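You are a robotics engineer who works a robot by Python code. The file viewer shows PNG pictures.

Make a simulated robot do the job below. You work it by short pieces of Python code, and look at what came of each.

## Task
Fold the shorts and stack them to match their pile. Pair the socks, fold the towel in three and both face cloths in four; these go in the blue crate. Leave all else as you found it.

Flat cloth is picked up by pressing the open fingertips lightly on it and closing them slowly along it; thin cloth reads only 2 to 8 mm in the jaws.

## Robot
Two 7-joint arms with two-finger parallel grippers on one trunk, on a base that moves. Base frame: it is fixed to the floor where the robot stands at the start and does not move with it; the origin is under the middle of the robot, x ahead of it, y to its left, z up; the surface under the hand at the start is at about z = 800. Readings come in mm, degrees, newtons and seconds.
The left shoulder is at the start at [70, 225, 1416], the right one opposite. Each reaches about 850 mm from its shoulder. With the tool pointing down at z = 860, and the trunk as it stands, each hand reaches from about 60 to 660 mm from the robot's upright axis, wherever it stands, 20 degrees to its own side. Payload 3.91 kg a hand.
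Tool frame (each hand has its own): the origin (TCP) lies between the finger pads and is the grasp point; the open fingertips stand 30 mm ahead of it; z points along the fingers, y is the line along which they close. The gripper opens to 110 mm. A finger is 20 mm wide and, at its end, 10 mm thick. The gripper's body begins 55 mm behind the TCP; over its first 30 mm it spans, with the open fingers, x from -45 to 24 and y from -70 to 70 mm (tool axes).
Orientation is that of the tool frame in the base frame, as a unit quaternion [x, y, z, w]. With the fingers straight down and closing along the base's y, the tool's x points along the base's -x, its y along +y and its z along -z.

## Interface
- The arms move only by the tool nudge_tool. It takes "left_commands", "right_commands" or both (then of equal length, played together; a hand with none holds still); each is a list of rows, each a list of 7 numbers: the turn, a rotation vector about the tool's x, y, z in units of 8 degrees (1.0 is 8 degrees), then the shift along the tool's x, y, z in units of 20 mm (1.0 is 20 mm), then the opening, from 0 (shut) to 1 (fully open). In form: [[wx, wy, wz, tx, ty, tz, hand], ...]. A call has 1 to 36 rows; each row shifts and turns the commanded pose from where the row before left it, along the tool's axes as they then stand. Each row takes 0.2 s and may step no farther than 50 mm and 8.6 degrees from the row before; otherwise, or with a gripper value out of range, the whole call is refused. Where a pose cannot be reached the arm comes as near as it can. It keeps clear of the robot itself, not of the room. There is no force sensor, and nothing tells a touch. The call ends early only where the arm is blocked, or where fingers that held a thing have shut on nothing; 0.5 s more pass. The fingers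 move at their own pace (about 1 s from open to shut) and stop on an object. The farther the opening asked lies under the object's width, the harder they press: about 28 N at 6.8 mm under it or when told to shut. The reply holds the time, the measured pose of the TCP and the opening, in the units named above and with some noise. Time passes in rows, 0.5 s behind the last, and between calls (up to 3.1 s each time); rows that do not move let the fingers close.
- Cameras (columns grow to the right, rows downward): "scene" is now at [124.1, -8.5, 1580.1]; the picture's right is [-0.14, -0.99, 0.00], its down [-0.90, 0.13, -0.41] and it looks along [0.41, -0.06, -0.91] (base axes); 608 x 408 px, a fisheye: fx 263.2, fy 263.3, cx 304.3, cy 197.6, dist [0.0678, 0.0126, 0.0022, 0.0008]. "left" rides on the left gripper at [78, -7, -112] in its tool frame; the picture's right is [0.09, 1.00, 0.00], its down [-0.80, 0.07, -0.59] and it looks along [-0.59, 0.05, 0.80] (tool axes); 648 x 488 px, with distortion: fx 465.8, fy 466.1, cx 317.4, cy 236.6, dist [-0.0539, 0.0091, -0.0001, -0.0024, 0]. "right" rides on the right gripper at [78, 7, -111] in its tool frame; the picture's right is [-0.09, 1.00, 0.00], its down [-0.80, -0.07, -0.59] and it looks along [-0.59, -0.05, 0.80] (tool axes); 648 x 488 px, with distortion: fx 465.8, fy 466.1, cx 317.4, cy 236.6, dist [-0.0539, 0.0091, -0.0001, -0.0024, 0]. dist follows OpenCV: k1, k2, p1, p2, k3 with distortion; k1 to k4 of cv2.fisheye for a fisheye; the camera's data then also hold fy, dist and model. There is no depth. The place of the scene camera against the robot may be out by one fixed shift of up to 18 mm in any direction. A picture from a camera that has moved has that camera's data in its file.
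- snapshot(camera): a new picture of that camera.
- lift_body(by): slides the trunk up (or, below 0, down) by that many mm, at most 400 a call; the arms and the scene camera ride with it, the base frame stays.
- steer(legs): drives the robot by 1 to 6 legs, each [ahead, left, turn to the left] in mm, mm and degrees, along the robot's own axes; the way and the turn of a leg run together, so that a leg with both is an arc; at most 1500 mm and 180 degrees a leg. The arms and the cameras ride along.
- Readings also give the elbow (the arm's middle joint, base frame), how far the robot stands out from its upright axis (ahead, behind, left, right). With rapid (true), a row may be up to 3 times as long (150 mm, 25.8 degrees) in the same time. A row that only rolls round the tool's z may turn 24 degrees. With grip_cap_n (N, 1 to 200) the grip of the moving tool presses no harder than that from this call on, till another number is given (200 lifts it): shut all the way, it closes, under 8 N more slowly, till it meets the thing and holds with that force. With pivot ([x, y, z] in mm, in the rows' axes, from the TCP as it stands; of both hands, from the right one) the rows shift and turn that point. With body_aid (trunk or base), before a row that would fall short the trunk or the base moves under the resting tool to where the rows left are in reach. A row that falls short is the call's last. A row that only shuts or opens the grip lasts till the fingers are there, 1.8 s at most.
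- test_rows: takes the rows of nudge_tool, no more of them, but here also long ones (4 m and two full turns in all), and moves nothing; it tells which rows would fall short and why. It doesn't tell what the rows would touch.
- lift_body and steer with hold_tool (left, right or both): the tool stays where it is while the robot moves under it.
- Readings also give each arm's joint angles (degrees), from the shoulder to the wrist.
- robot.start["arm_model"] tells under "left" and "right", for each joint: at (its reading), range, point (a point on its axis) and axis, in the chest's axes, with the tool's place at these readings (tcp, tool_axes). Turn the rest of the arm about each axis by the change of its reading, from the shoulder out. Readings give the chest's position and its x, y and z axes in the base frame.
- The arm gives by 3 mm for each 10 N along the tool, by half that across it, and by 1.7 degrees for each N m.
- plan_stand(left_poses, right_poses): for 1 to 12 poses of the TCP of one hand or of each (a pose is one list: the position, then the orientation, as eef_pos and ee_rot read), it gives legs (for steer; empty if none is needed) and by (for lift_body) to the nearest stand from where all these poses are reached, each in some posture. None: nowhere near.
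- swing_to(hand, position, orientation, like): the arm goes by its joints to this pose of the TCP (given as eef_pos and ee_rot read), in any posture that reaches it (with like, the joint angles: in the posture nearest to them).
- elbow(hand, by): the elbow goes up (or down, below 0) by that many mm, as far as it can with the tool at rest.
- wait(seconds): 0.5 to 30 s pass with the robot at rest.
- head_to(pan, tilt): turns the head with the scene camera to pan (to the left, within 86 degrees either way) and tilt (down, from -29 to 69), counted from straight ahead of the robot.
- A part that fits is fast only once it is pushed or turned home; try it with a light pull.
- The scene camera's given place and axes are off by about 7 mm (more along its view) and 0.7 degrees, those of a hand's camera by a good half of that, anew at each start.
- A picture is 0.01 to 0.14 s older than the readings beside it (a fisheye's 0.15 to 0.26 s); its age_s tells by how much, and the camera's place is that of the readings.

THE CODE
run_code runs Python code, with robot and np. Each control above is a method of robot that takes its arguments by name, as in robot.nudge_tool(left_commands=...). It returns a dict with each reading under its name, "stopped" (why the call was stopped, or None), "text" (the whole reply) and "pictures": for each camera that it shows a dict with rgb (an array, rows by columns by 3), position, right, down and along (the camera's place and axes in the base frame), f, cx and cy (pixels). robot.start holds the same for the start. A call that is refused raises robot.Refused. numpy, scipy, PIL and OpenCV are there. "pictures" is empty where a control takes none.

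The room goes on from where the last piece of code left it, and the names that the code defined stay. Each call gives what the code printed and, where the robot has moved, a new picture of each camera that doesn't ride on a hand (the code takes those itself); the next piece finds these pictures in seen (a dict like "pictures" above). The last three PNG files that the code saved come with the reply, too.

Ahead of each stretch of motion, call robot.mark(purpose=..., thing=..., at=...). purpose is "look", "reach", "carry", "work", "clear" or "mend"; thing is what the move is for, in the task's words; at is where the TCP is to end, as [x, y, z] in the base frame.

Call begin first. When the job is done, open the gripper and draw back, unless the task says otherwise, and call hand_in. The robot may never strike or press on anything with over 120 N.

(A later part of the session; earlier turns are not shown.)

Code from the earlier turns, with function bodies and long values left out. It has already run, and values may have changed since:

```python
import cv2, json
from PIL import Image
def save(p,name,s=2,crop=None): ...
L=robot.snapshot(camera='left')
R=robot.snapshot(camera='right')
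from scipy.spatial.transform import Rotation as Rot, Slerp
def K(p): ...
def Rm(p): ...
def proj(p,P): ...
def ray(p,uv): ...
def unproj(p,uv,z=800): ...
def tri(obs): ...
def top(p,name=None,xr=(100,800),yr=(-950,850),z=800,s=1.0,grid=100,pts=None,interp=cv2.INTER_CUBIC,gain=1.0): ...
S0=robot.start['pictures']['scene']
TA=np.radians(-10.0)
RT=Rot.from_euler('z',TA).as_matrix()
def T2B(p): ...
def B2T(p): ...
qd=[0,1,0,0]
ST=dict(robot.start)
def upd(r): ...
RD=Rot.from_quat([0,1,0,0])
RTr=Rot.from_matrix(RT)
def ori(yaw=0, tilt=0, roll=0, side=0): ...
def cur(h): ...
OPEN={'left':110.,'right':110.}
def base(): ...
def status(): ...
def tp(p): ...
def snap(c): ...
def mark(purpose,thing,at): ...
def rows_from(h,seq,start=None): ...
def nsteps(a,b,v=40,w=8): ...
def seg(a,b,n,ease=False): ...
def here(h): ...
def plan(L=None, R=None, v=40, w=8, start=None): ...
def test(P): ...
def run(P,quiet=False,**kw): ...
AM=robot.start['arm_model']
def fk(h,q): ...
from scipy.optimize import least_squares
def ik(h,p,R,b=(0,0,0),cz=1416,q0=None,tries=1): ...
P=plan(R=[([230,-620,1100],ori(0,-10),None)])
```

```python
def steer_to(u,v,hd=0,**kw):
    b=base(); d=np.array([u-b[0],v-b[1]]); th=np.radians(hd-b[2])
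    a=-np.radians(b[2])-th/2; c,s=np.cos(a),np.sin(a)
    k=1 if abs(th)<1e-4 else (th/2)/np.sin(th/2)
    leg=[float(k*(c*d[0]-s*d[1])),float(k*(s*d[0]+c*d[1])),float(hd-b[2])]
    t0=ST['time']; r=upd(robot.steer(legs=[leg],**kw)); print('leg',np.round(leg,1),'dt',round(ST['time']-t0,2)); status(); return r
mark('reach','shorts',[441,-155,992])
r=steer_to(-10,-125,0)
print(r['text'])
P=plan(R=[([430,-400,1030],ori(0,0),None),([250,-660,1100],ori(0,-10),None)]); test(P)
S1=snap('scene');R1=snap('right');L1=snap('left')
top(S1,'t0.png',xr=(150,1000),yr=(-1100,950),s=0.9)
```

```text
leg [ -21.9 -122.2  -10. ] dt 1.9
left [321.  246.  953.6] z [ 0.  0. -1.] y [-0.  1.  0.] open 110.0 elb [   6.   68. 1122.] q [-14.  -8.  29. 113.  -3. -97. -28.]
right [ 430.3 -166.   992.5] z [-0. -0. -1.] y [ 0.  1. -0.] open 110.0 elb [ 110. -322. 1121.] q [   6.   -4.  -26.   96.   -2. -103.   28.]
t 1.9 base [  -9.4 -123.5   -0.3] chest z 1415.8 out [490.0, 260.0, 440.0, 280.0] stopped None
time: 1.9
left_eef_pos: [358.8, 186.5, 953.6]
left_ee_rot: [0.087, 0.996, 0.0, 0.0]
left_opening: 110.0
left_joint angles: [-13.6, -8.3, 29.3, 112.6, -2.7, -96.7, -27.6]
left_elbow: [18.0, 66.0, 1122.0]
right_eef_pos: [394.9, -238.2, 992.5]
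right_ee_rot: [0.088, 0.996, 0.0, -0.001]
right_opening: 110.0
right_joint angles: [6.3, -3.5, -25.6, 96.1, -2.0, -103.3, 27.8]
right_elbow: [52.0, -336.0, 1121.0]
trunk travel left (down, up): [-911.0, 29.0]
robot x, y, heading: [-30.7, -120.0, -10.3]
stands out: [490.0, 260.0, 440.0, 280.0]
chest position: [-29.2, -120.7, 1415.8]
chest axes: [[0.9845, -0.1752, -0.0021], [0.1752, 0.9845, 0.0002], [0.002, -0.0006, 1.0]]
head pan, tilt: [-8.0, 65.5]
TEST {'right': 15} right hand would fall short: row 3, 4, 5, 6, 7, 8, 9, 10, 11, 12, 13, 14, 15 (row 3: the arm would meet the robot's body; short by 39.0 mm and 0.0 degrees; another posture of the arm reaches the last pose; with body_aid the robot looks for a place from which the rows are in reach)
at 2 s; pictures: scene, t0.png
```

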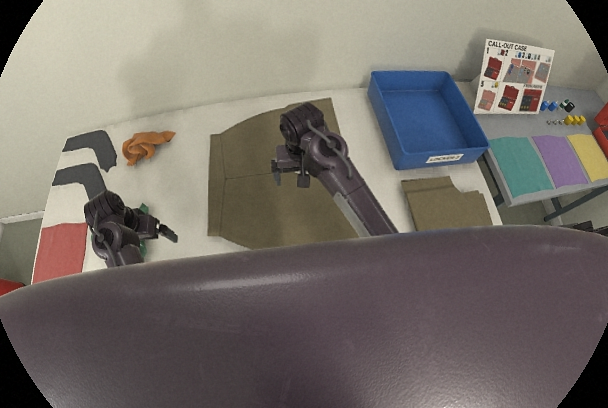

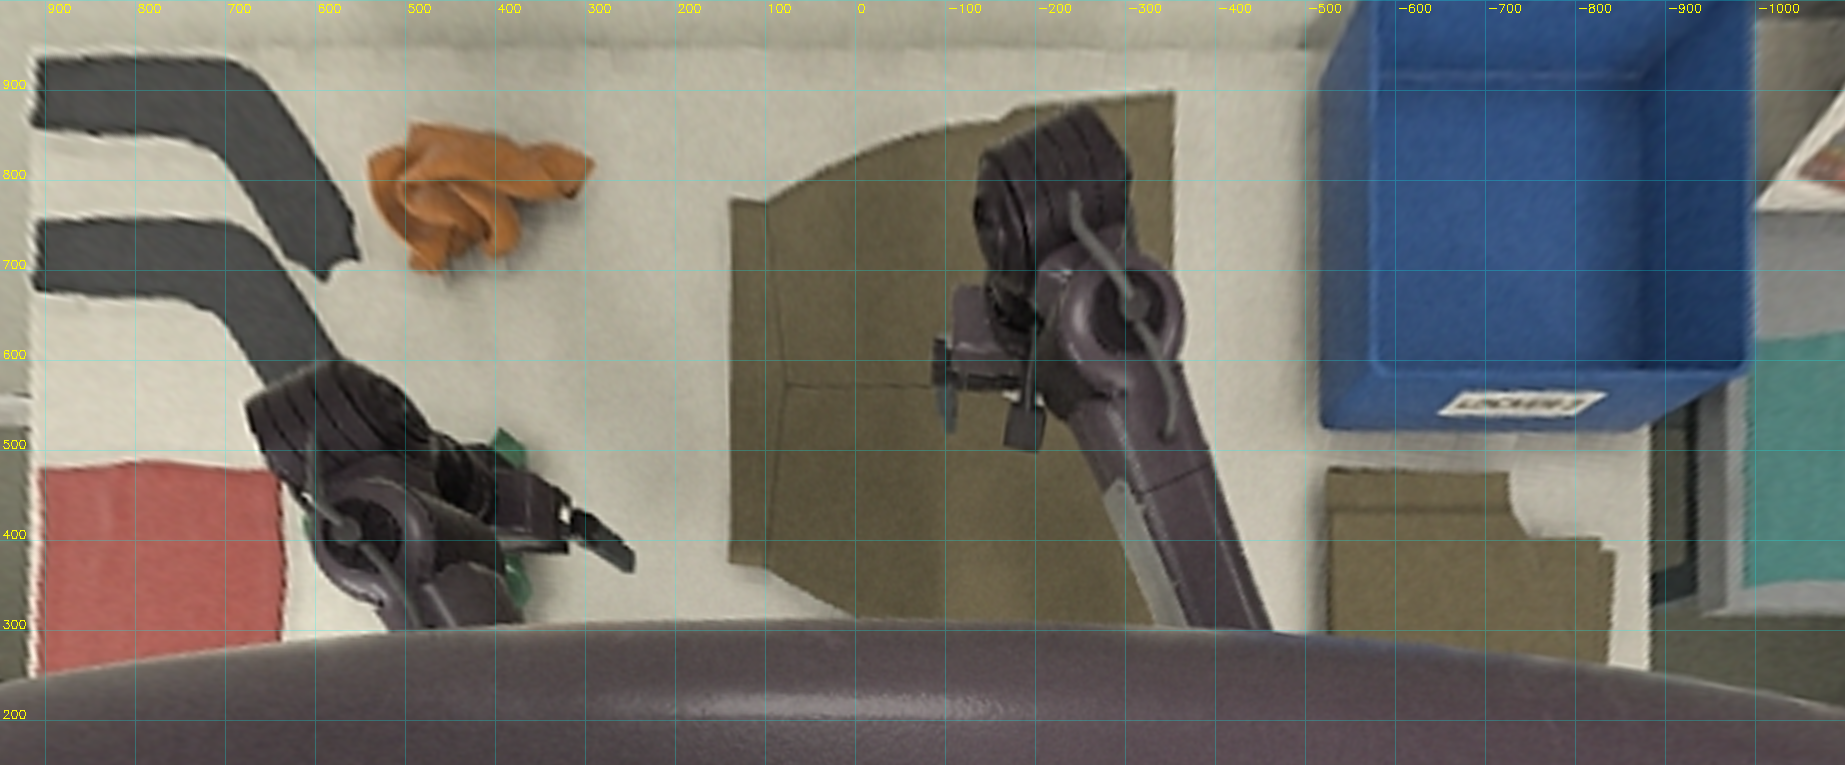

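```python
S0=tp(robot.start['pictures']['scene']);R0=tp(R['pictures']['right']);L0=tp(L['pictures']['left'])
save(R1,'r1.png',1.5); save(S1,'c1.png',7,crop=(360,30,608,240))
print(ik('right',[230,-660,1090],ori(0,-10),b=base(),q0=[0,35,0,100,0,-90,0]))
print(ik('right',[230,-620,1060],ori(0,-10),b=base(),q0=[0,35,-20,100,0,-90,0]))
```

```text
(np.float64(52.9), array([  -8.,    3.,   54.,  116.,   -0., -112.,  -54.]))
(np.float64(35.0), array([ -11.,   -1.,   49.,  119.,   -0., -112.,  -49.]))
at 2 s; pictures: r1.png, c1.png
```

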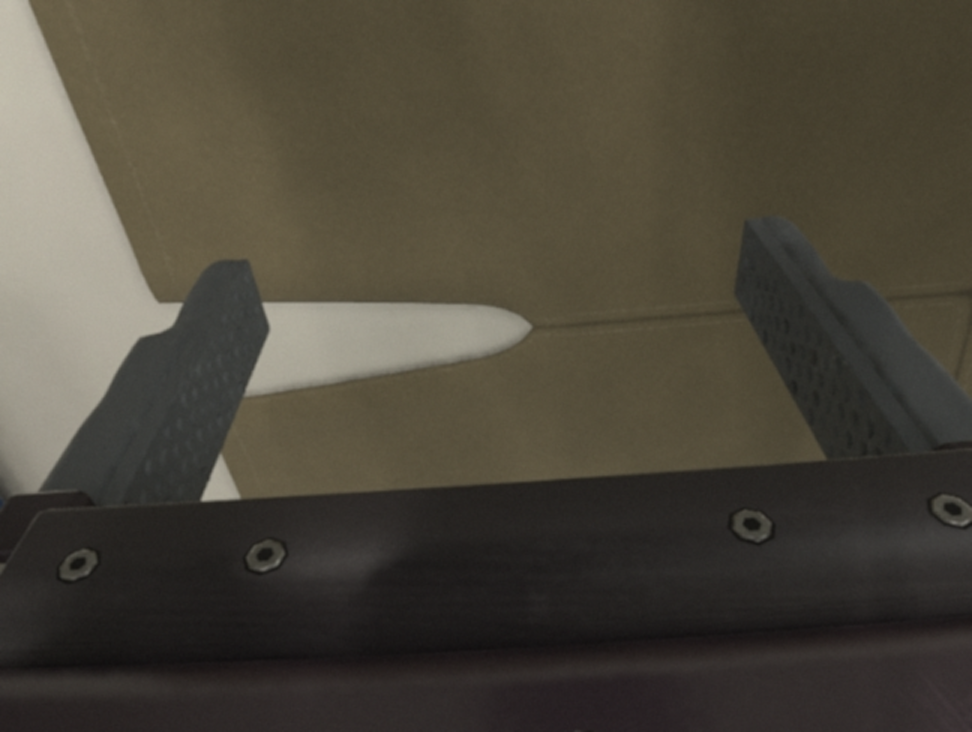

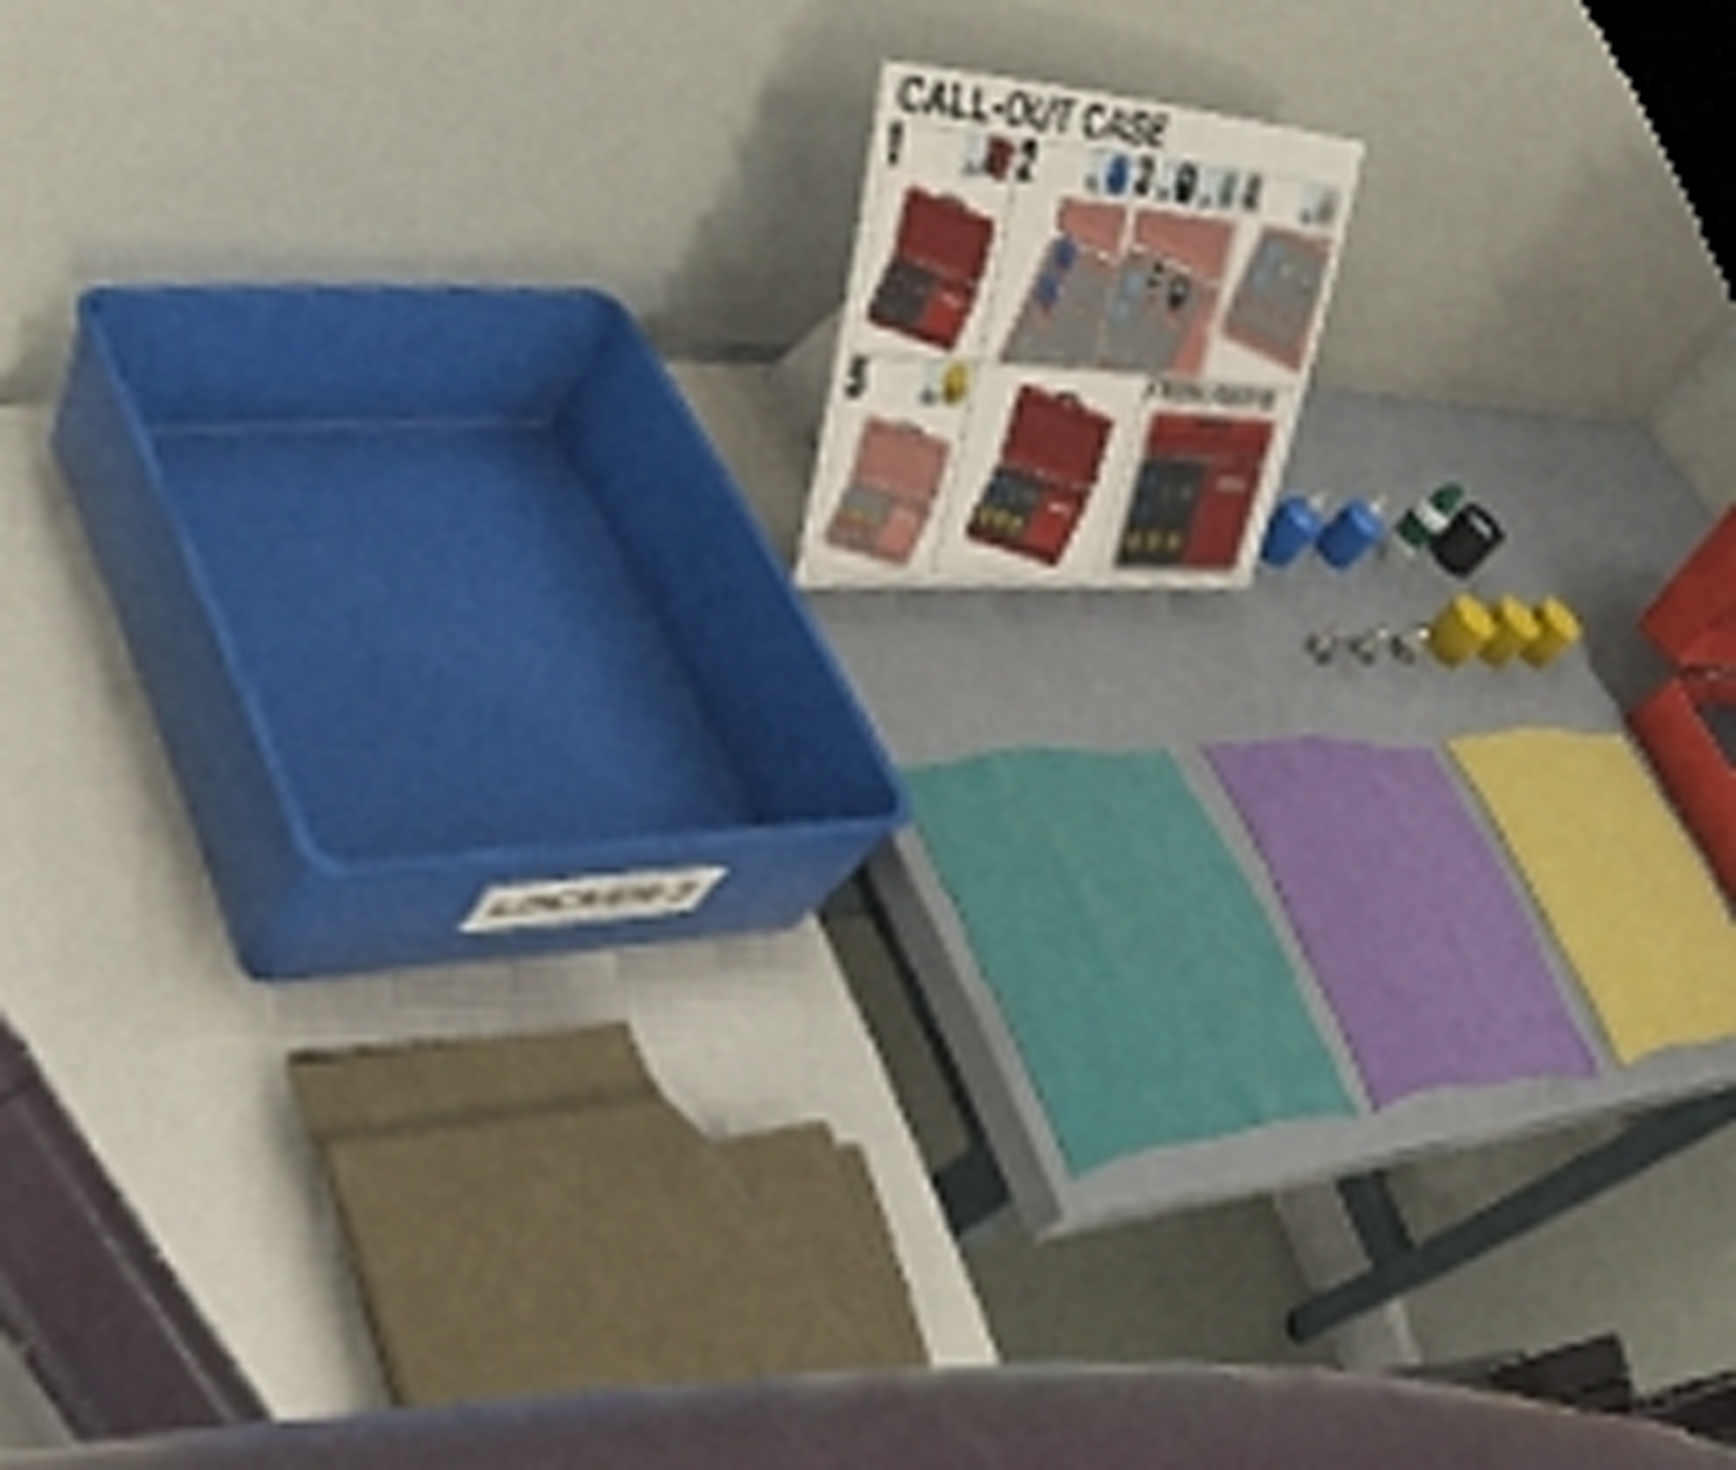

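```python
print(tri([(R0,(90/1.5,287/1.5)),(R1,(532/1.5,327/1.5))]))
print(tri([(R0,(546/1.5,314/1.5)),(R1,(969/1.5,293/1.5))]))
for pos,o in [([340,-490,1020],ori(-90,10)),([300,-490,1030],ori(-70,10)),([240,-560,1030],ori(-45,10)),([200,-660,1040],ori(0,10))]:
    print(pos,ik('right',pos,o,b=base(),q0=[0,25,0,100,0,-90,0]))
for pts in ([([400,-300,1000],ori(-30,0),None),([300,-490,1030],ori(-70,10),None)],[([480,-300,1000],ori(-30,10),None),([300,-490,1030],ori(-70,10),None)],[([380,-300,960],ori(-30,0),None),([300,-490,1030],ori(-70,10),None)]):
    test(plan(R=pts))
```

```text
(array([ 557.14542597, -148.88971152,  803.13514706]), [array([ 0.1, -0.8]), array([0. , 0.8])])
(array([559.85292495,  83.43639038, 795.50703029]), [array([-0.1,  0.5]), array([ 0. , -0.5])])
[340, -490, 1020] (np.float64(0.0), array([ -17.,   19.,    3.,  119.,   34., -106.,   59.]))
[300, -490, 1030] (np.float64(0.0), array([ -26.,   11.,   11.,  129.,   28., -101.,   38.]))
[240, -560, 1030] (np.float64(0.0), array([-21., -13.,  38., 131.,  22., -97., -17.]))
[200, -660, 1040] (np.float64(0.0), array([   8.,   -9.,   76.,  118.,    0., -108.,  -77.]))
TEST {'right': 10} every row is in reach
TEST {'right': 11} every row is in reach
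TEST {'right': 10} every row is in reach
at 2 s; pictures: scene
```

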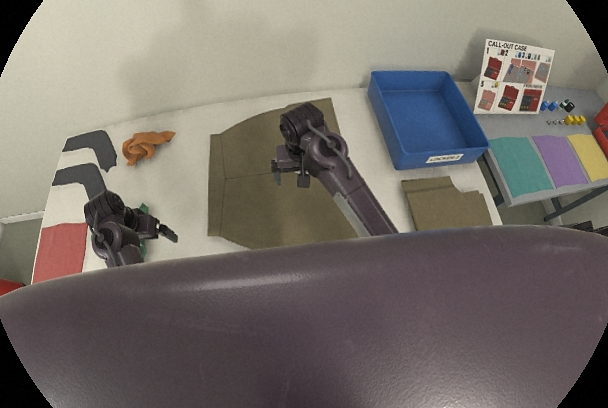

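```python
mark('look','pile of shorts',[280,-480,1030])
run(plan(R=[([390,-300,1005],ori(-30,3),None),([280,-480,1030],ori(-75,8),None)]))
R2=snap('right');S2=snap('scene')
save(R2,'r1.png',2); top(S2,'t0.png',xr=(200,1000),yr=(-950,300),s=1.3)
top(R2,'t1.png',xr=(100,600),yr=(-950,-450),s=2,z=820,grid=50)
```

```text
err {'right': array([-0.3,  0.2,  0.3])}
left [320.9 246.4 953.7] z [ 0.  0. -1.] y [-0.  1.  0.] open 110.0 elb [   7.   69. 1122.] q [-14.  -8.  29. 112.  -3. -97. -28.]
right [ 279.7 -479.8 1030.3] z [ 0.04 -0.14 -0.99] y [0.97 0.26 0.  ] open 110.0 elb [ -71. -387. 1148.] q [ -30.    7.   13.  132.   24. -102.   44.]
t 4.3 base [  -9.3 -123.3   -0.3] chest z 1415.8 out [380.0, 260.0, 440.0, 400.0] stopped None
at 4 s; pictures: scene, r1.png, t0.png, t1.png
```

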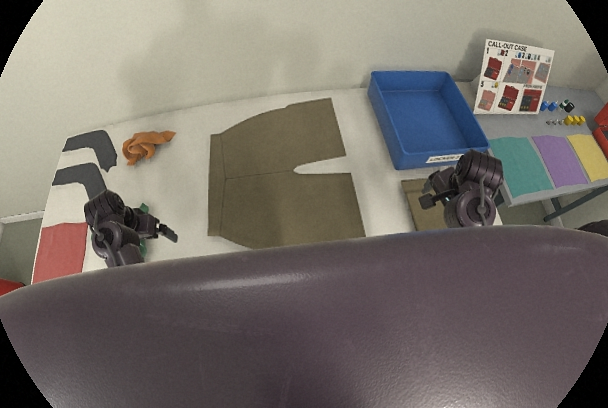

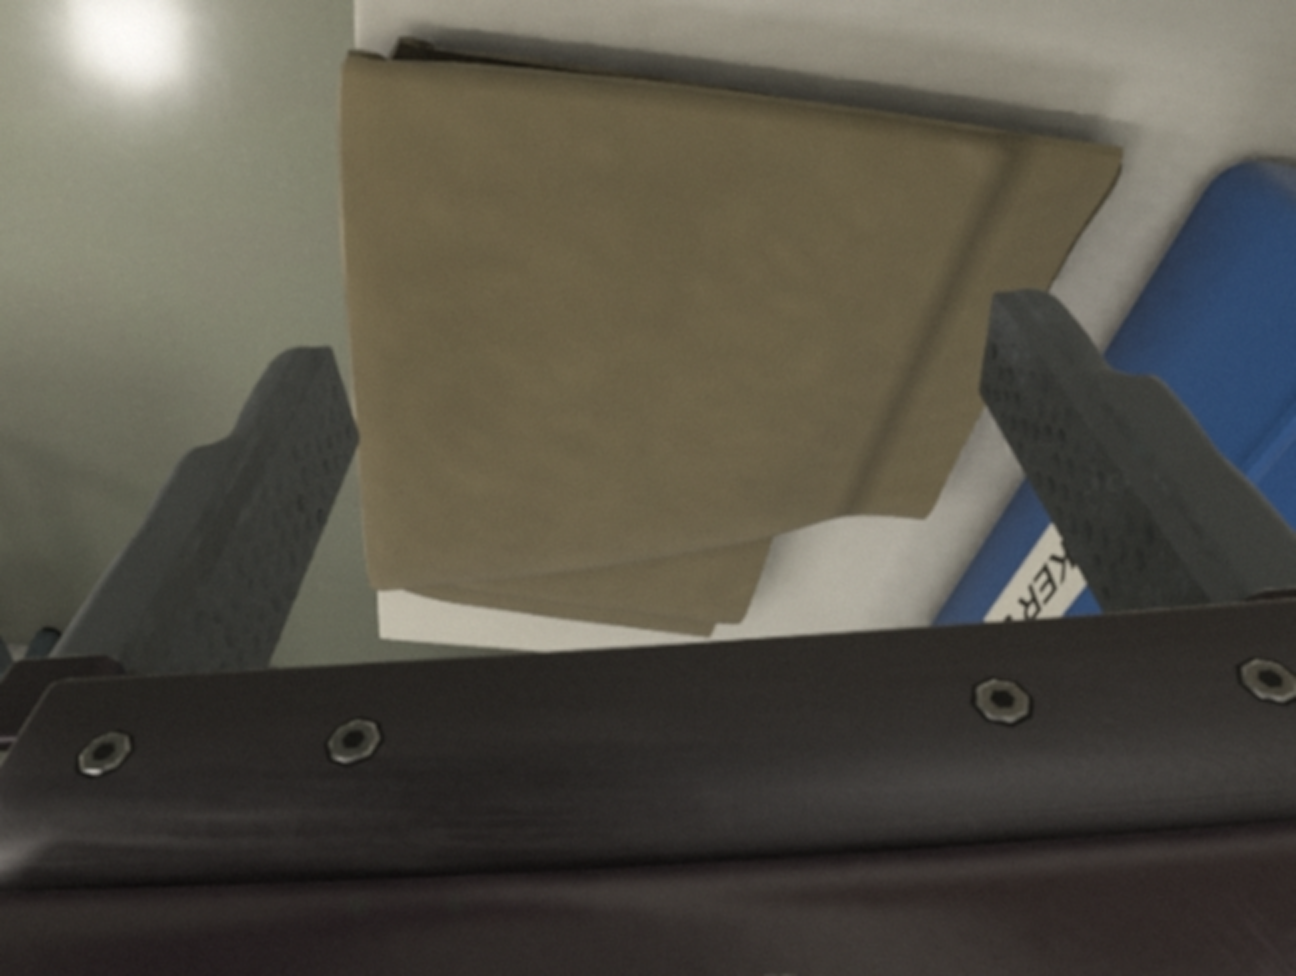

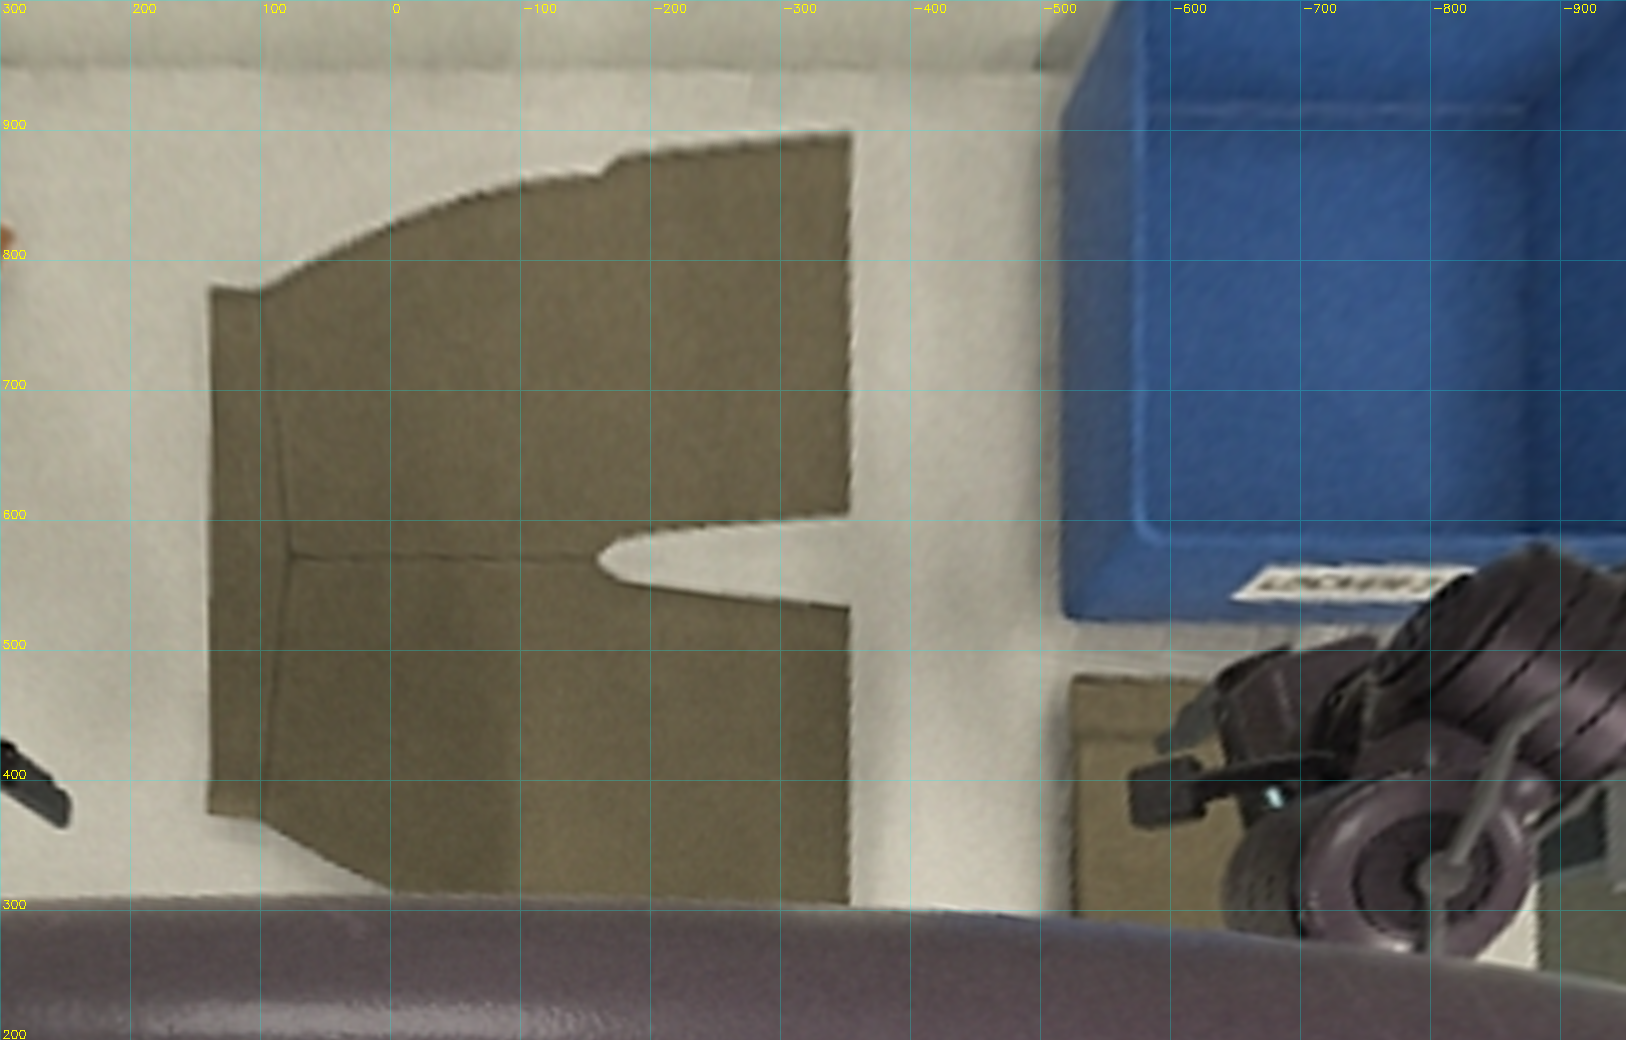

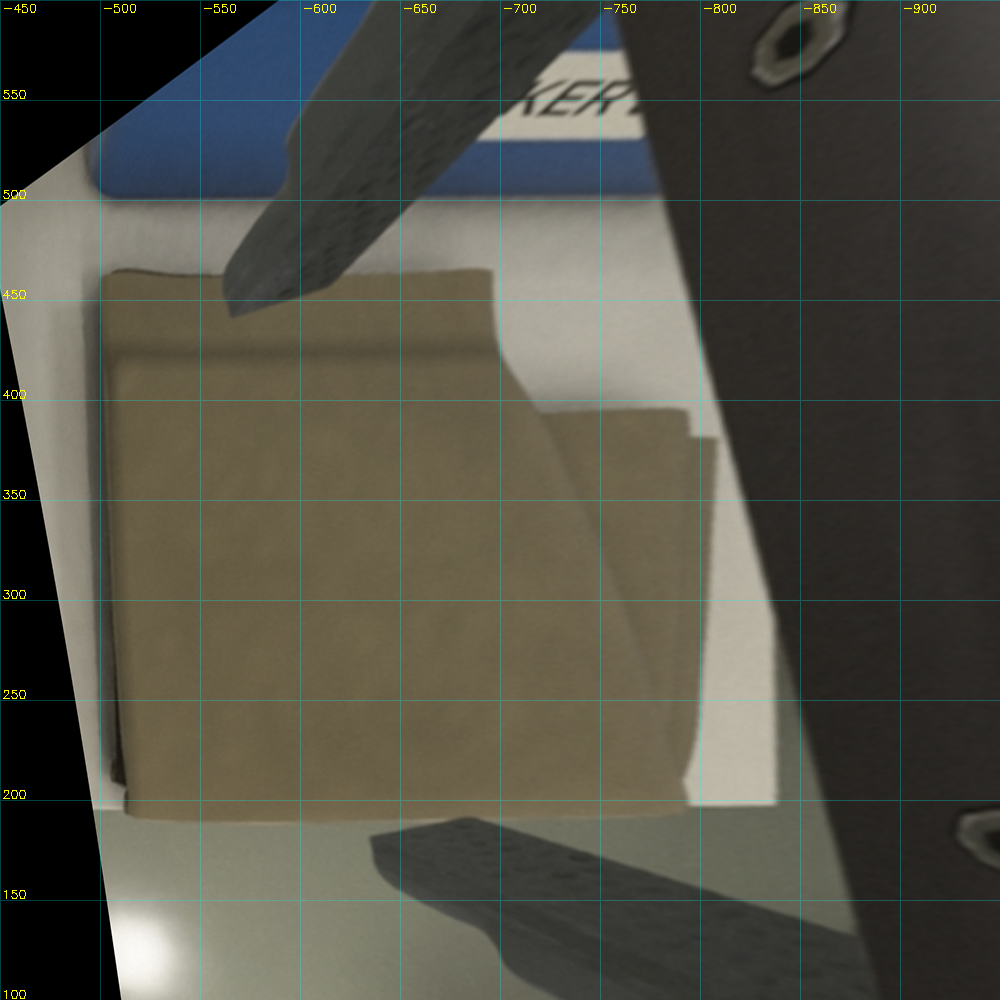

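```python
def tool2T(h,pts):
    p,R=cur(h); return R.apply(np.array(pts,float))+p
L2=snap('left')
for h,P_ in(('left',L2),('right',R2)):
    im=cv2.resize(P_['rgb'],None,fx=3,fy=3,interpolation=cv2.INTER_CUBIC)
    pts=[[x,y,z] for x in(-10,10) for y in(-55,55) for z in(30,20,10,0)]
    uv=proj(P_,tool2T(h,pts))
    for q in uv: cv2.circle(im,(int((q[0]+.5)*3),int((q[1]+.5)*3)),3,(255,0,0),-1)
    Image.fromarray(im[300:800]).save(h+'_f.png')
    print(h,uv[::4].round(1))
S2s=cv2.resize(S2['rgb'],None,fx=6,fy=6,interpolation=cv2.INTER_CUBIC)
Image.fromarray(S2s[80*6:270*6,90*6:400*6]).save('c1.png')
```

```text
left [[159.9 190.7]
 [464.4 213.4]
 [153.2 138.5]
 [480.1 164.8]]
right [[172.3 213.6]
 [477.6 190.4]
 [156.3 164.8]
 [484.1 138.2]]
at 4 s; pictures: left_f.png, right_f.png, c1.png
```

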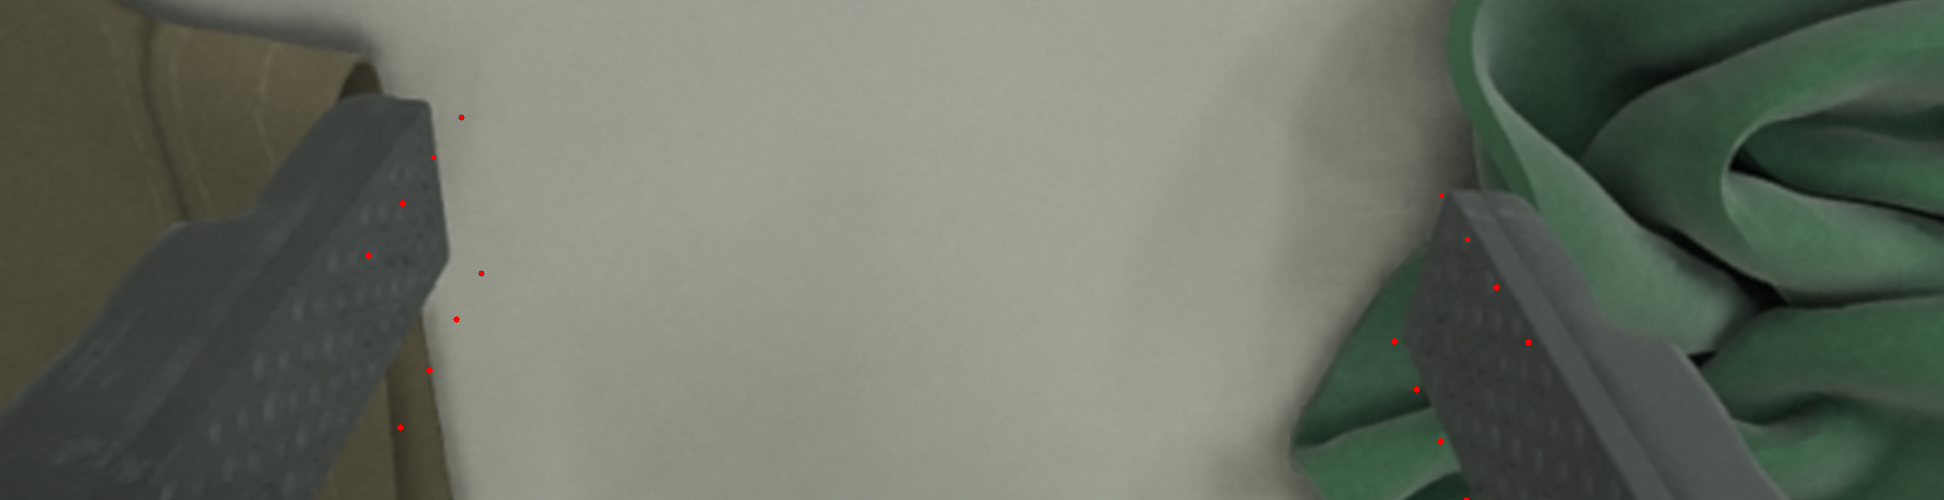

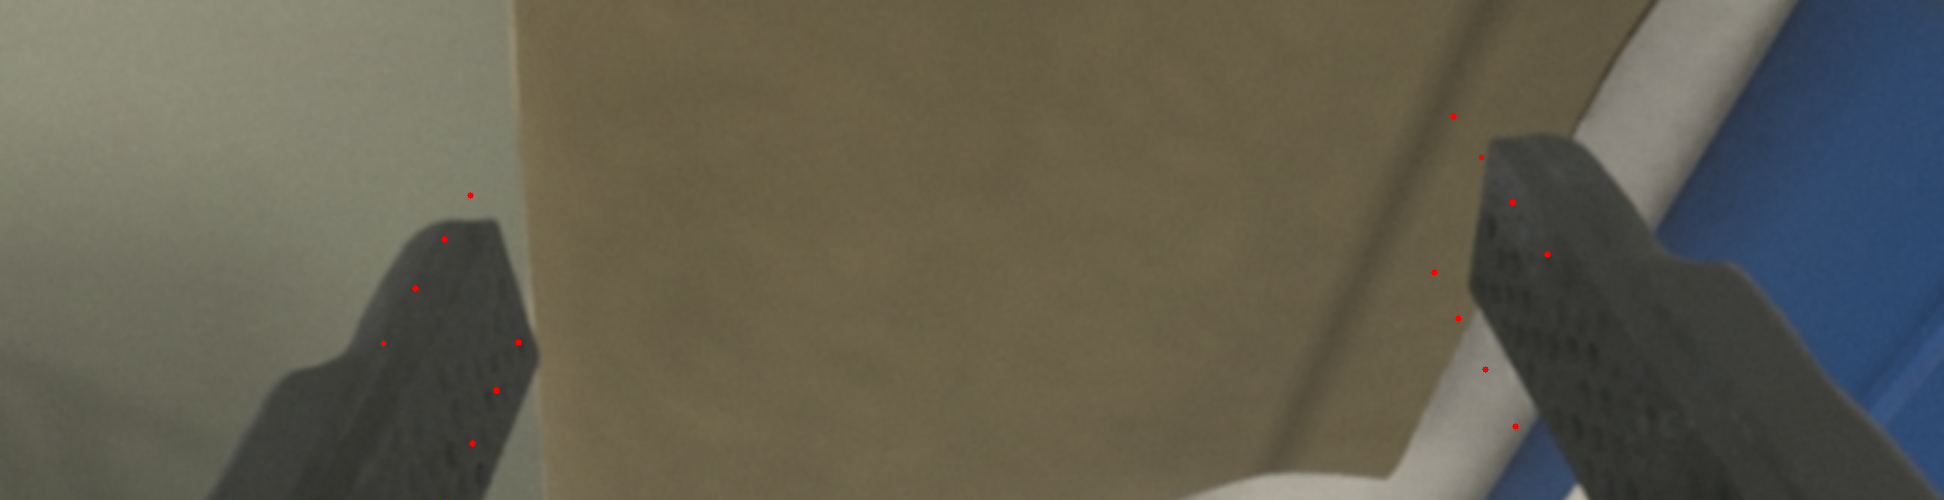

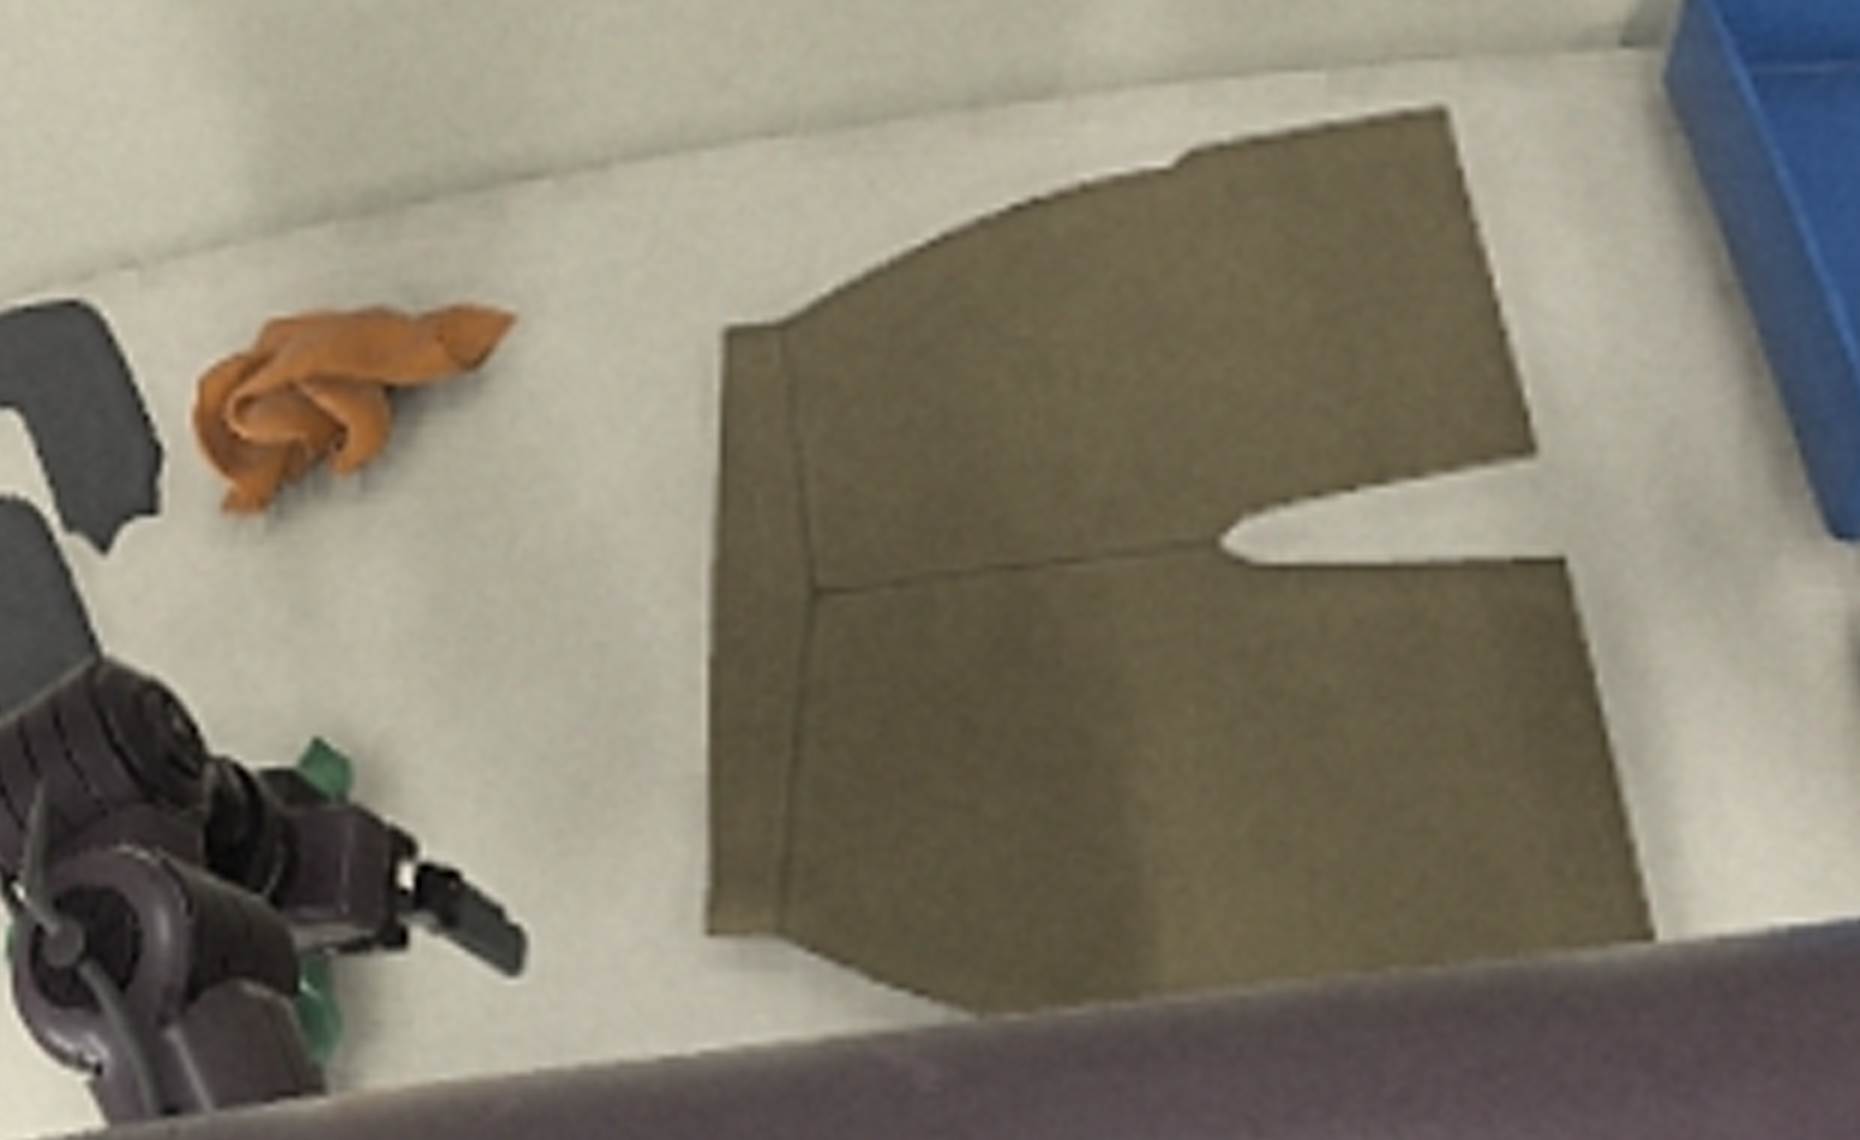

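```python
def px(x,y,s,o=(0,0)): return np.array([(x+.5)/s-.5+o[0],(y+.5)/s-.5+o[1]])
CAL={'scene':np.zeros(6),'left':np.zeros(6),'right':np.zeros(6)}
def cor(p,c,d=None):
    d=CAL[c] if d is None else d
    raw=p.get('raw',p); M=Rm(raw); q=dict(raw); q['raw']=raw
    q['position']=np.array(raw['position'])+d[:3]@M
    M2=Rot.from_rotvec(np.radians(d[3:])).as_matrix().T@M
    q['right'],q['down'],q['along']=M2
    return q
FIX=[]  # (pic,cam,3D,uv,sigma)
for h,P_,obs in(('left',L2,[(448,260),(1402,325),(429,102),(1452,190)]),('right',R2,[(539,360),(1470,287),(497,220),(1491,140)])):
    pts=tool2T(h,[[-10,-55,30],[-10,55,30],[10,-55,30],[10,55,30]])
    for X,o in zip(pts,obs): FIX.append((P_,h,X,px(o[0],o[1]+300,3),2.0))
o6=(90,80)
PTS={
 'crotch':(800,3,[(R0,'right',px(90,287,1.5)),(R1,'right',px(532,327,1.5)),(S2,'scene',px(1221,543,6,o6)),(S0,'scene',px(1083,527,3))]),
 'junc':(801,4,[(R0,'right',px(546,314,1.5)),(R1,'right',px(969,293,1.5)),(S2,'scene',px(816,597,6,o6))]),
 'hemin':(800,3,[(R1,'right',px(160,302,1.5)),(S2,'scene',px(1564,560,6,o6)),(S0,'scene',px(1246,561,3))]),
 'pileW':(820,20,[(R2,'right',px(927,519,2)),(S1,'scene',px(626,1023,7,(360,30))),(S0,'scene',px(596,951,7,(420,70)))]),
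 'pileL':(820,20,[(R2,'right',px(1122,150,2)),(S1,'scene',px(288,1054,7,(360,30))),(S0,'scene',px(286,934,7,(420,70)))]),
 'pileH':(810,20,[(R2,'right',px(742,622,2)),(S1,'scene',px(830,1123,7,(360,30))),(S0,'scene',px(762,1080,7,(420,70)))]),
 'pileH2':(805,20,[(R2,'right',px(711,636,2)),(S1,'scene',px(860,1145,7,(360,30)))]),
 'hemfar':(800,3,[(S2,'scene',px(1446,107,6,o6)),(S0,'scene',px(1203,328,3))]),
 'orange':(803,5,[(S2,'scene',px(517,314,6,o6)),(S0,'scene',px(1345,229,7,(50,85)))]),
 'socktip':(800,3,[(S2,'scene',px(106,553,6,o6)),(S0,'scene',px(803,424,7,(50,85)))]),
}
def ba(verbose=True):
    names=list(PTS); cams=list(CAL)
    X0=[unproj(cor(PTS[n][2][0][0],PTS[n][2][0][1]),[PTS[n][2][0][2]],PTS[n][0])[0] for n in names]
    sg={'scene':[9,9,12,.7,.7,.7],'left':[3,3,5,.4,.4,.4],'right':[3,3,5,.4,.4,.4]}
    def f(x):
        D={c:x[6*i:6*i+6] for i,c in enumerate(cams)};X=x[18:].reshape(-1,3);r=[]
        for c in cams: r+=list(D[c]/sg[c])
        for p,c,Xf,uv,s in FIX: r+=list((proj(cor(p,c,D[c]),Xf)[0]-uv)/s)
        for n,Xi in zip(names,X):
            z,sz,obs=PTS[n]; r.append((Xi[2]-z)/sz)
            for p,c,uv in obs: r+=list((proj(cor(p,c,D[c]),Xi)[0]-uv)/(0.5 if c=='scene' else 1.5))
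        return np.array(r)
    s=least_squares(f,np.r_[np.concatenate([CAL[c] for c in cams]),np.ravel(X0)],loss='soft_l1',f_scale=2)
    for i,c in enumerate(cams): CAL[c]=s.x[6*i:6*i+6]; print(c,CAL[c].round(2))
    print('rms',np.sqrt(np.mean(s.fun**2)).round(2),'max',np.abs(s.fun).max().round(1))
    if verbose:
        for n,Xi in zip(names,s.x[18:].reshape(-1,3)): print(n,Xi.round(1))
ba()
def snap(c): return cor(tp(robot.snapshot(camera=c)['pictures'][c]),c)
S2c=cor(S2,'scene')
for n,o in dict(wfar=(724,328),wnear=(707,933),hemfar=(1446,107),heminfar=(1536,454),heminnear=(1564,560),step=(1190,152)).items(): print(n,unproj(S2c,[px(*o,6,o6)],800 if n[0]!='w' else 808)[0].round())
R2c=cor(R2,'right')
print('table corner',unproj(R2c,[px(380,637,2),px(355,10,2)],798).round())
print('pile near',unproj(R2c,[px(347,52,2),px(378,590,2)],820).round())
```

```text
scene [-2.93  4.94 19.91 -0.44 -0.23 -0.59]
left [ 0.96  0.28  6.25 -0.09  0.08 -0.01]
right [-3.86 -1.4   1.35  0.41  0.11  0.14]
rms 0.59 max 1.8
crotch [ 554.  -152.   800.1]
junc [554.9  78.5 796.2]
hemin [ 520.4 -339.8  800.2]
pileW [ 454.3 -680.1  829.1]
pileL [ 465.7 -503.   807.5]
pileH [ 392.6 -791.2  814.4]
pileH2 [ 378.6 -804.1  816. ]
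hemfar [ 870.6 -337.5  800.5]
orange [788.2 284.  802.6]
socktip [658.5 574.7 800.1]
wfar [746. 137. 808.]
wnear [361. 135. 808.]
hemfar [ 871. -336.  800.]
heminfar [ 590. -338.  800.]
heminnear [ 520. -339.  800.]
step [ 851. -163.  800.]
table corner [[ 191. -859.  798.]
 [ 189. -504.  798.]]
pile near [[ 190. -510.  820.]
 [ 196. -786.  820.]]
at 4 s; pictures: none, as the robot has not moved
```

```python
b=base()
for z in (780,900):
    P=plan(R=[([260,-400,z],ori(0,0),None),([200,b[1],z],ori(0,0),None),([-150,b[1],z],ori(0,0),None)],v=25)
    s=P['right']; print(z,[ (i+1,int(w[0][0]-b[0])) for i,w in enumerate(s)][-15:]); test(P)
def tip2tcp(tip,R):
    return np.array(tip,float)-R.apply([0,0,30])
for cz in (1300,1250,1200):
  for bu in (90,130):
    bb=(bu,-110,0); print('--',cz,bu)
    for h,tip,o in(('right',[858,-315,800],ori(0,20)),('right',[858,-315,800],ori(0,30)),('right',[554,-315,1020],ori(0,35)),('right',[250,-315,810],ori(0,20)),('right',[250,-315,810],ori(0,40)),('left',[735,112,800],ori(0,0)),('left',[375,112,810],ori(0,40))):
        print(h,tip,*ik(h,tip2tcp(tip,o),o,b=bb,cz=cz,q0=[10,30,0,90,0,-80,0],tries=2))
```

```text
780 [(23, 209), (24, 184), (25, 159), (26, 134), (27, 109), (28, 84), (29, 59), (30, 34), (31, 9), (32, -15), (33, -40), (34, -65), (35, -90), (36, -115), (37, -140)]
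TEST {'right': 37} right hand would fall short: row 28, 29, 30, 31, 32, 33, 34, 35, 36 (row 28: the arm would meet the robot's body; short by 6.0 mm and 0.0 degrees; no clear posture reaches the last pose from here; it does with the base 100.0 mm ahead and 0.0 to the left; with body_aid the robot looks for a place from which the rows are in reach)
900 [(22, 209), (23, 184), (24, 159), (25, 134), (26, 109), (27, 84), (28, 59), (29, 34), (30, 9), (31, -15), (32, -40), (33, -65), (34, -90), (35, -115), (36, -140)]
TEST {'right': 36} right hand would fall short: row 29, 30, 31, 32, 33, 34, 35, 36 (row 29: the arm would meet the robot's body; short by 8.0 mm and 0.0 degrees; no clear posture reaches the last pose from here; it does with the base 100.0 mm ahead and 0.0 to the left; with body_aid the robot looks for a place from which the rows are in reach)
-- 1300 90
right [858, -315, 800] 26.0 [ 60.  -2.  -2.   7.   0. -46.   2.]
right [858, -315, 800] 4.3 [ 58.  -2.  -3.   7.   0. -35.   3.]
right [554, -315, 1020] 0.0 [ -9.  10. -10. 136.  14. -92.   1.]
right [250, -315, 810] 0.0 [-52.  57. -43. 136.  44. -48.  28.]
right [250, -315, 810] 0.0 [-63.  46. -41. 127.  52. -14.  18.]
left [735, 112, 800] 0.0 [ 44.   0.  -0.  36.  -2. -80.   2.]
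left [375, 112, 810] 0.0 [-54.  37. -21. 127.  27. -31.  21.]
-- 1300 130
right [858, -315, 800] 0.0 [ 51.   2. -10.  23. -11. -53.  17.]
right [858, -315, 800] 0.0 [ 38.   3. -10.  42.  -6. -49.  14.]
right [554, -315, 1020] 0.0 [  5.  41. -41. 141.  74. -96. -19.]
right [250, -315, 810] 0.0 [-55.  58. -50. 135.  52. -41.  24.]
right [250, -315, 810] 0.0 [-63.  48. -49. 124.  59. -10.  20.]
left [735, 112, 800] 0.0 [ 32.  -0.  -0.  55.  -1. -87.   1.]
left [375, 112, 810] 0.0 [-56.  46. -30. 128.  39. -27.  23.]
-- 1250 90
right [858, -315, 800] 7.8 [ 65.  -2.  -2.   7.  -0. -51.   2.]
right [858, -315, 800] 0.0 [ 48.   0.  -5.  33.  -3. -51.   7.]
right [554, -315, 1020] 0.0 [   0.   13.  -12.  139.   18. -103.   -0.]
right [250, -315, 810] 13.0 [  37.   60. -144.  141.   81.  -59.   38.]
right [250, -315, 810] 0.0 [-63.  54. -49. 136.  62. -16.  14.]
left [735, 112, 800] 0.0 [ 42.  -0.   0.  48.  -1. -90.   1.]
left [375, 112, 810] 0.0 [-63.  26. -11. 137.  20. -34.  12.]
-- 1250 130
right [858, -315, 800] 0.0 [ 45.   0.  -4.  41.  -5. -66.   9.]
right [858, -315, 800] 0.0 [ 37.   6. -11.  53. -13. -58.  22.]
right [554, -315, 1020] 12.0 [  28.   51.  -54.  141.   81. -112.  -14.]
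right [250, -315, 810] 12.0 [  -8.   65. -107.  141.   81.  -46.   22.]
right [250, -315, 810] 0.0 [-63.  55. -57. 134.  69. -10.  16.]
left [735, 112, 800] 0.0 [ 32.  -0.  -0.  63.  -0. -95.   0.]
left [375, 112, 810] 0.0 [-63.  49. -26. 138.  42. -30.  19.]
-- 1200 90
right [858, -315, 800] 0.0 [ 60.   0.  -5.  24.  -7. -64.  11.]
right [858, -315, 800] 0.0 [ 46.   1.  -5.  45.  -5. -61.   9.]
right [554, -315, 1020] 3.2 [   7.    3.   -5.  140.    0. -112.    6.]
right [250, -315, 810] 61.5 [  -1.   63. -105.  141.   81.  -53.   20.]
right [250, -315, 810] 17.7 [-43.  62. -77. 141.  81. -15.  11.]
left [735, 112, 800] 0.0 [ 42.  -0.  -0.  55.  -0. -98.   0.]
left [375, 112, 810] 13.7 [  51.   65. -144.  141.   81.  -51.   37.]
-- 1200 130
right [858, -315, 800] 0.0 [ 44.  -1.  -3.  50.  -1. -74.   4.]
right [858, -315, 800] 0.0 [ 36.   5.  -8.  61. -15. -66.  21.]
right [554, -315, 1020] 33.8 [  10.   27.  -21.  141.   38. -112.   -5.]
right [250, -315, 810] 58.7 [-33.  61. -85. 141.  81. -37.  12.]
right [250, -315, 810] 6.8 [-55.  61. -74. 141.  81.  -7.  11.]
left [735, 112, 800] 0.0 [  33.   -0.   -0.   70.    1. -103.   -1.]
left [375, 112, 810] 22.1 [  13.   70. -114.  141.   81.  -39.   27.]
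at 4 s; pictures: scene
```

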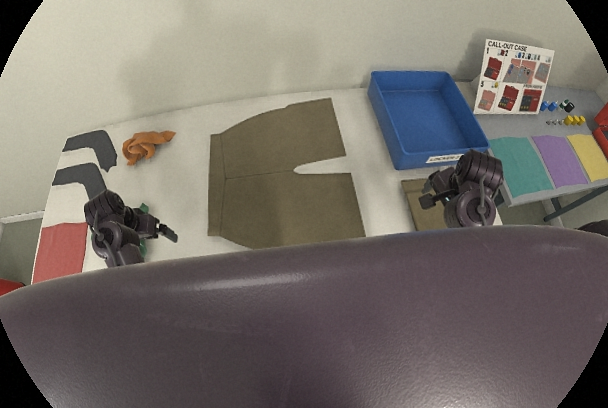

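```python
bb=(150,-115,0);cz=1246
oR=ori(0,10);oL=ori(-90,0)
print(ik('right',tip2tcp([858,-310,801],oR),oR,b=bb,cz=cz,q0=[10,30,0,90,0,-80,0]))
print(ik('left',tip2tcp([730,120,801],oL),oL,b=bb,cz=cz))
b=base(); d=np.array([bb[0]-b[0],bb[1]-b[1],cz-1416])
pR=tip2tcp([850,-310,870],oR)-d; pL=tip2tcp([728,125,870],oL)-d
P=plan(L=[([430,200,1010],ori(-40,0),80),(pL,oL,50)],R=[([450,-400,1050],ori(-35,10),80),(pR,oR,45)]); r=test(P)
```

```text
(np.float64(0.0), array([ 51.,  -0.,  -5.,  33., -11., -74.,  14.]))
(np.float64(0.0), array([ 28.,  -0.,   8.,  70., -29., -99., -68.]))
TEST {'left': 13, 'right': 13} every row is in reach
at 4 s; pictures: scene
```

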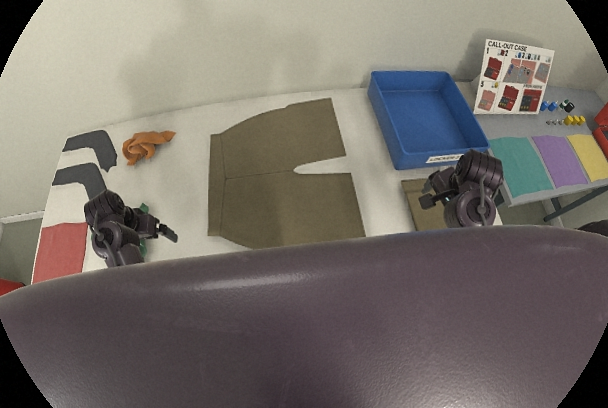

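```python
mark('reach','shorts',tip2tcp([858,-310,801],oR))
run(P,quiet=True)
steer_to(*bb)
S3=snap('scene')
upd(robot.lift_body(by=float(1246-ST['chest position'][2]))); status()
L3=snap('left');R3=snap('right')
def both(name,a,b,s=1.4):
    Image.fromarray(np.hstack([cv2.resize(x['rgb'][:360],None,fx=s,fy=s,interpolation=cv2.INTER_CUBIC) for x in(a,b)])).save(name)
both('h.png',L3,R3)
a=top(L3,None,xr=(630,830),yr=(0,200),s=3,z=805,grid=20);c=top(R3,None,xr=(740,940),yr=(-420,-220),s=3,z=800,grid=20)
Image.fromarray(np.hstack([a,c])).save('t0.png')
```

```text
leg [159.3   8.7   0.3] dt 2.4
left [ 726.2  128.9 1069.6] z [ 0.  0. -1.] y [1.   0.01 0.  ] open 50.0 elb [ 382.   94. 1165.] q [  30.   -4.   13.   80.  -29. -111.  -71.]
right [ 845.5 -306.1 1067.9] z [ 0.17 -0.   -0.99] y [-0.01  1.   -0.  ] open 45.0 elb [ 448. -330. 1223.] q [ 46.  -2.  -2.  53.  -5. -89.   7.]
t 10.4 base [ 144.  -110.6    0.3] chest z 1415.8 out [730.0, 260.0, 340.0, 280.0] stopped None
left [724.9 128.2 901.4] z [ 0.  0. -1.] y [1.   0.01 0.  ] open 50.0 elb [382.  94. 996.] q [  30.   -4.   12.   80.  -28. -110.  -72.]
right [ 844.4 -306.1  899.8] z [ 0.17  0.   -0.99] y [-0.01  1.    0.  ] open 45.0 elb [ 449. -331. 1054.] q [ 46.  -1.  -2.  52.  -6. -89.   8.]
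t 13.1 base [ 144.  -110.5    0.3] chest z 1246.2 out [730.0, 260.0, 340.0, 280.0] stopped None
at 13 s; pictures: scene, h.png, t0.png
```

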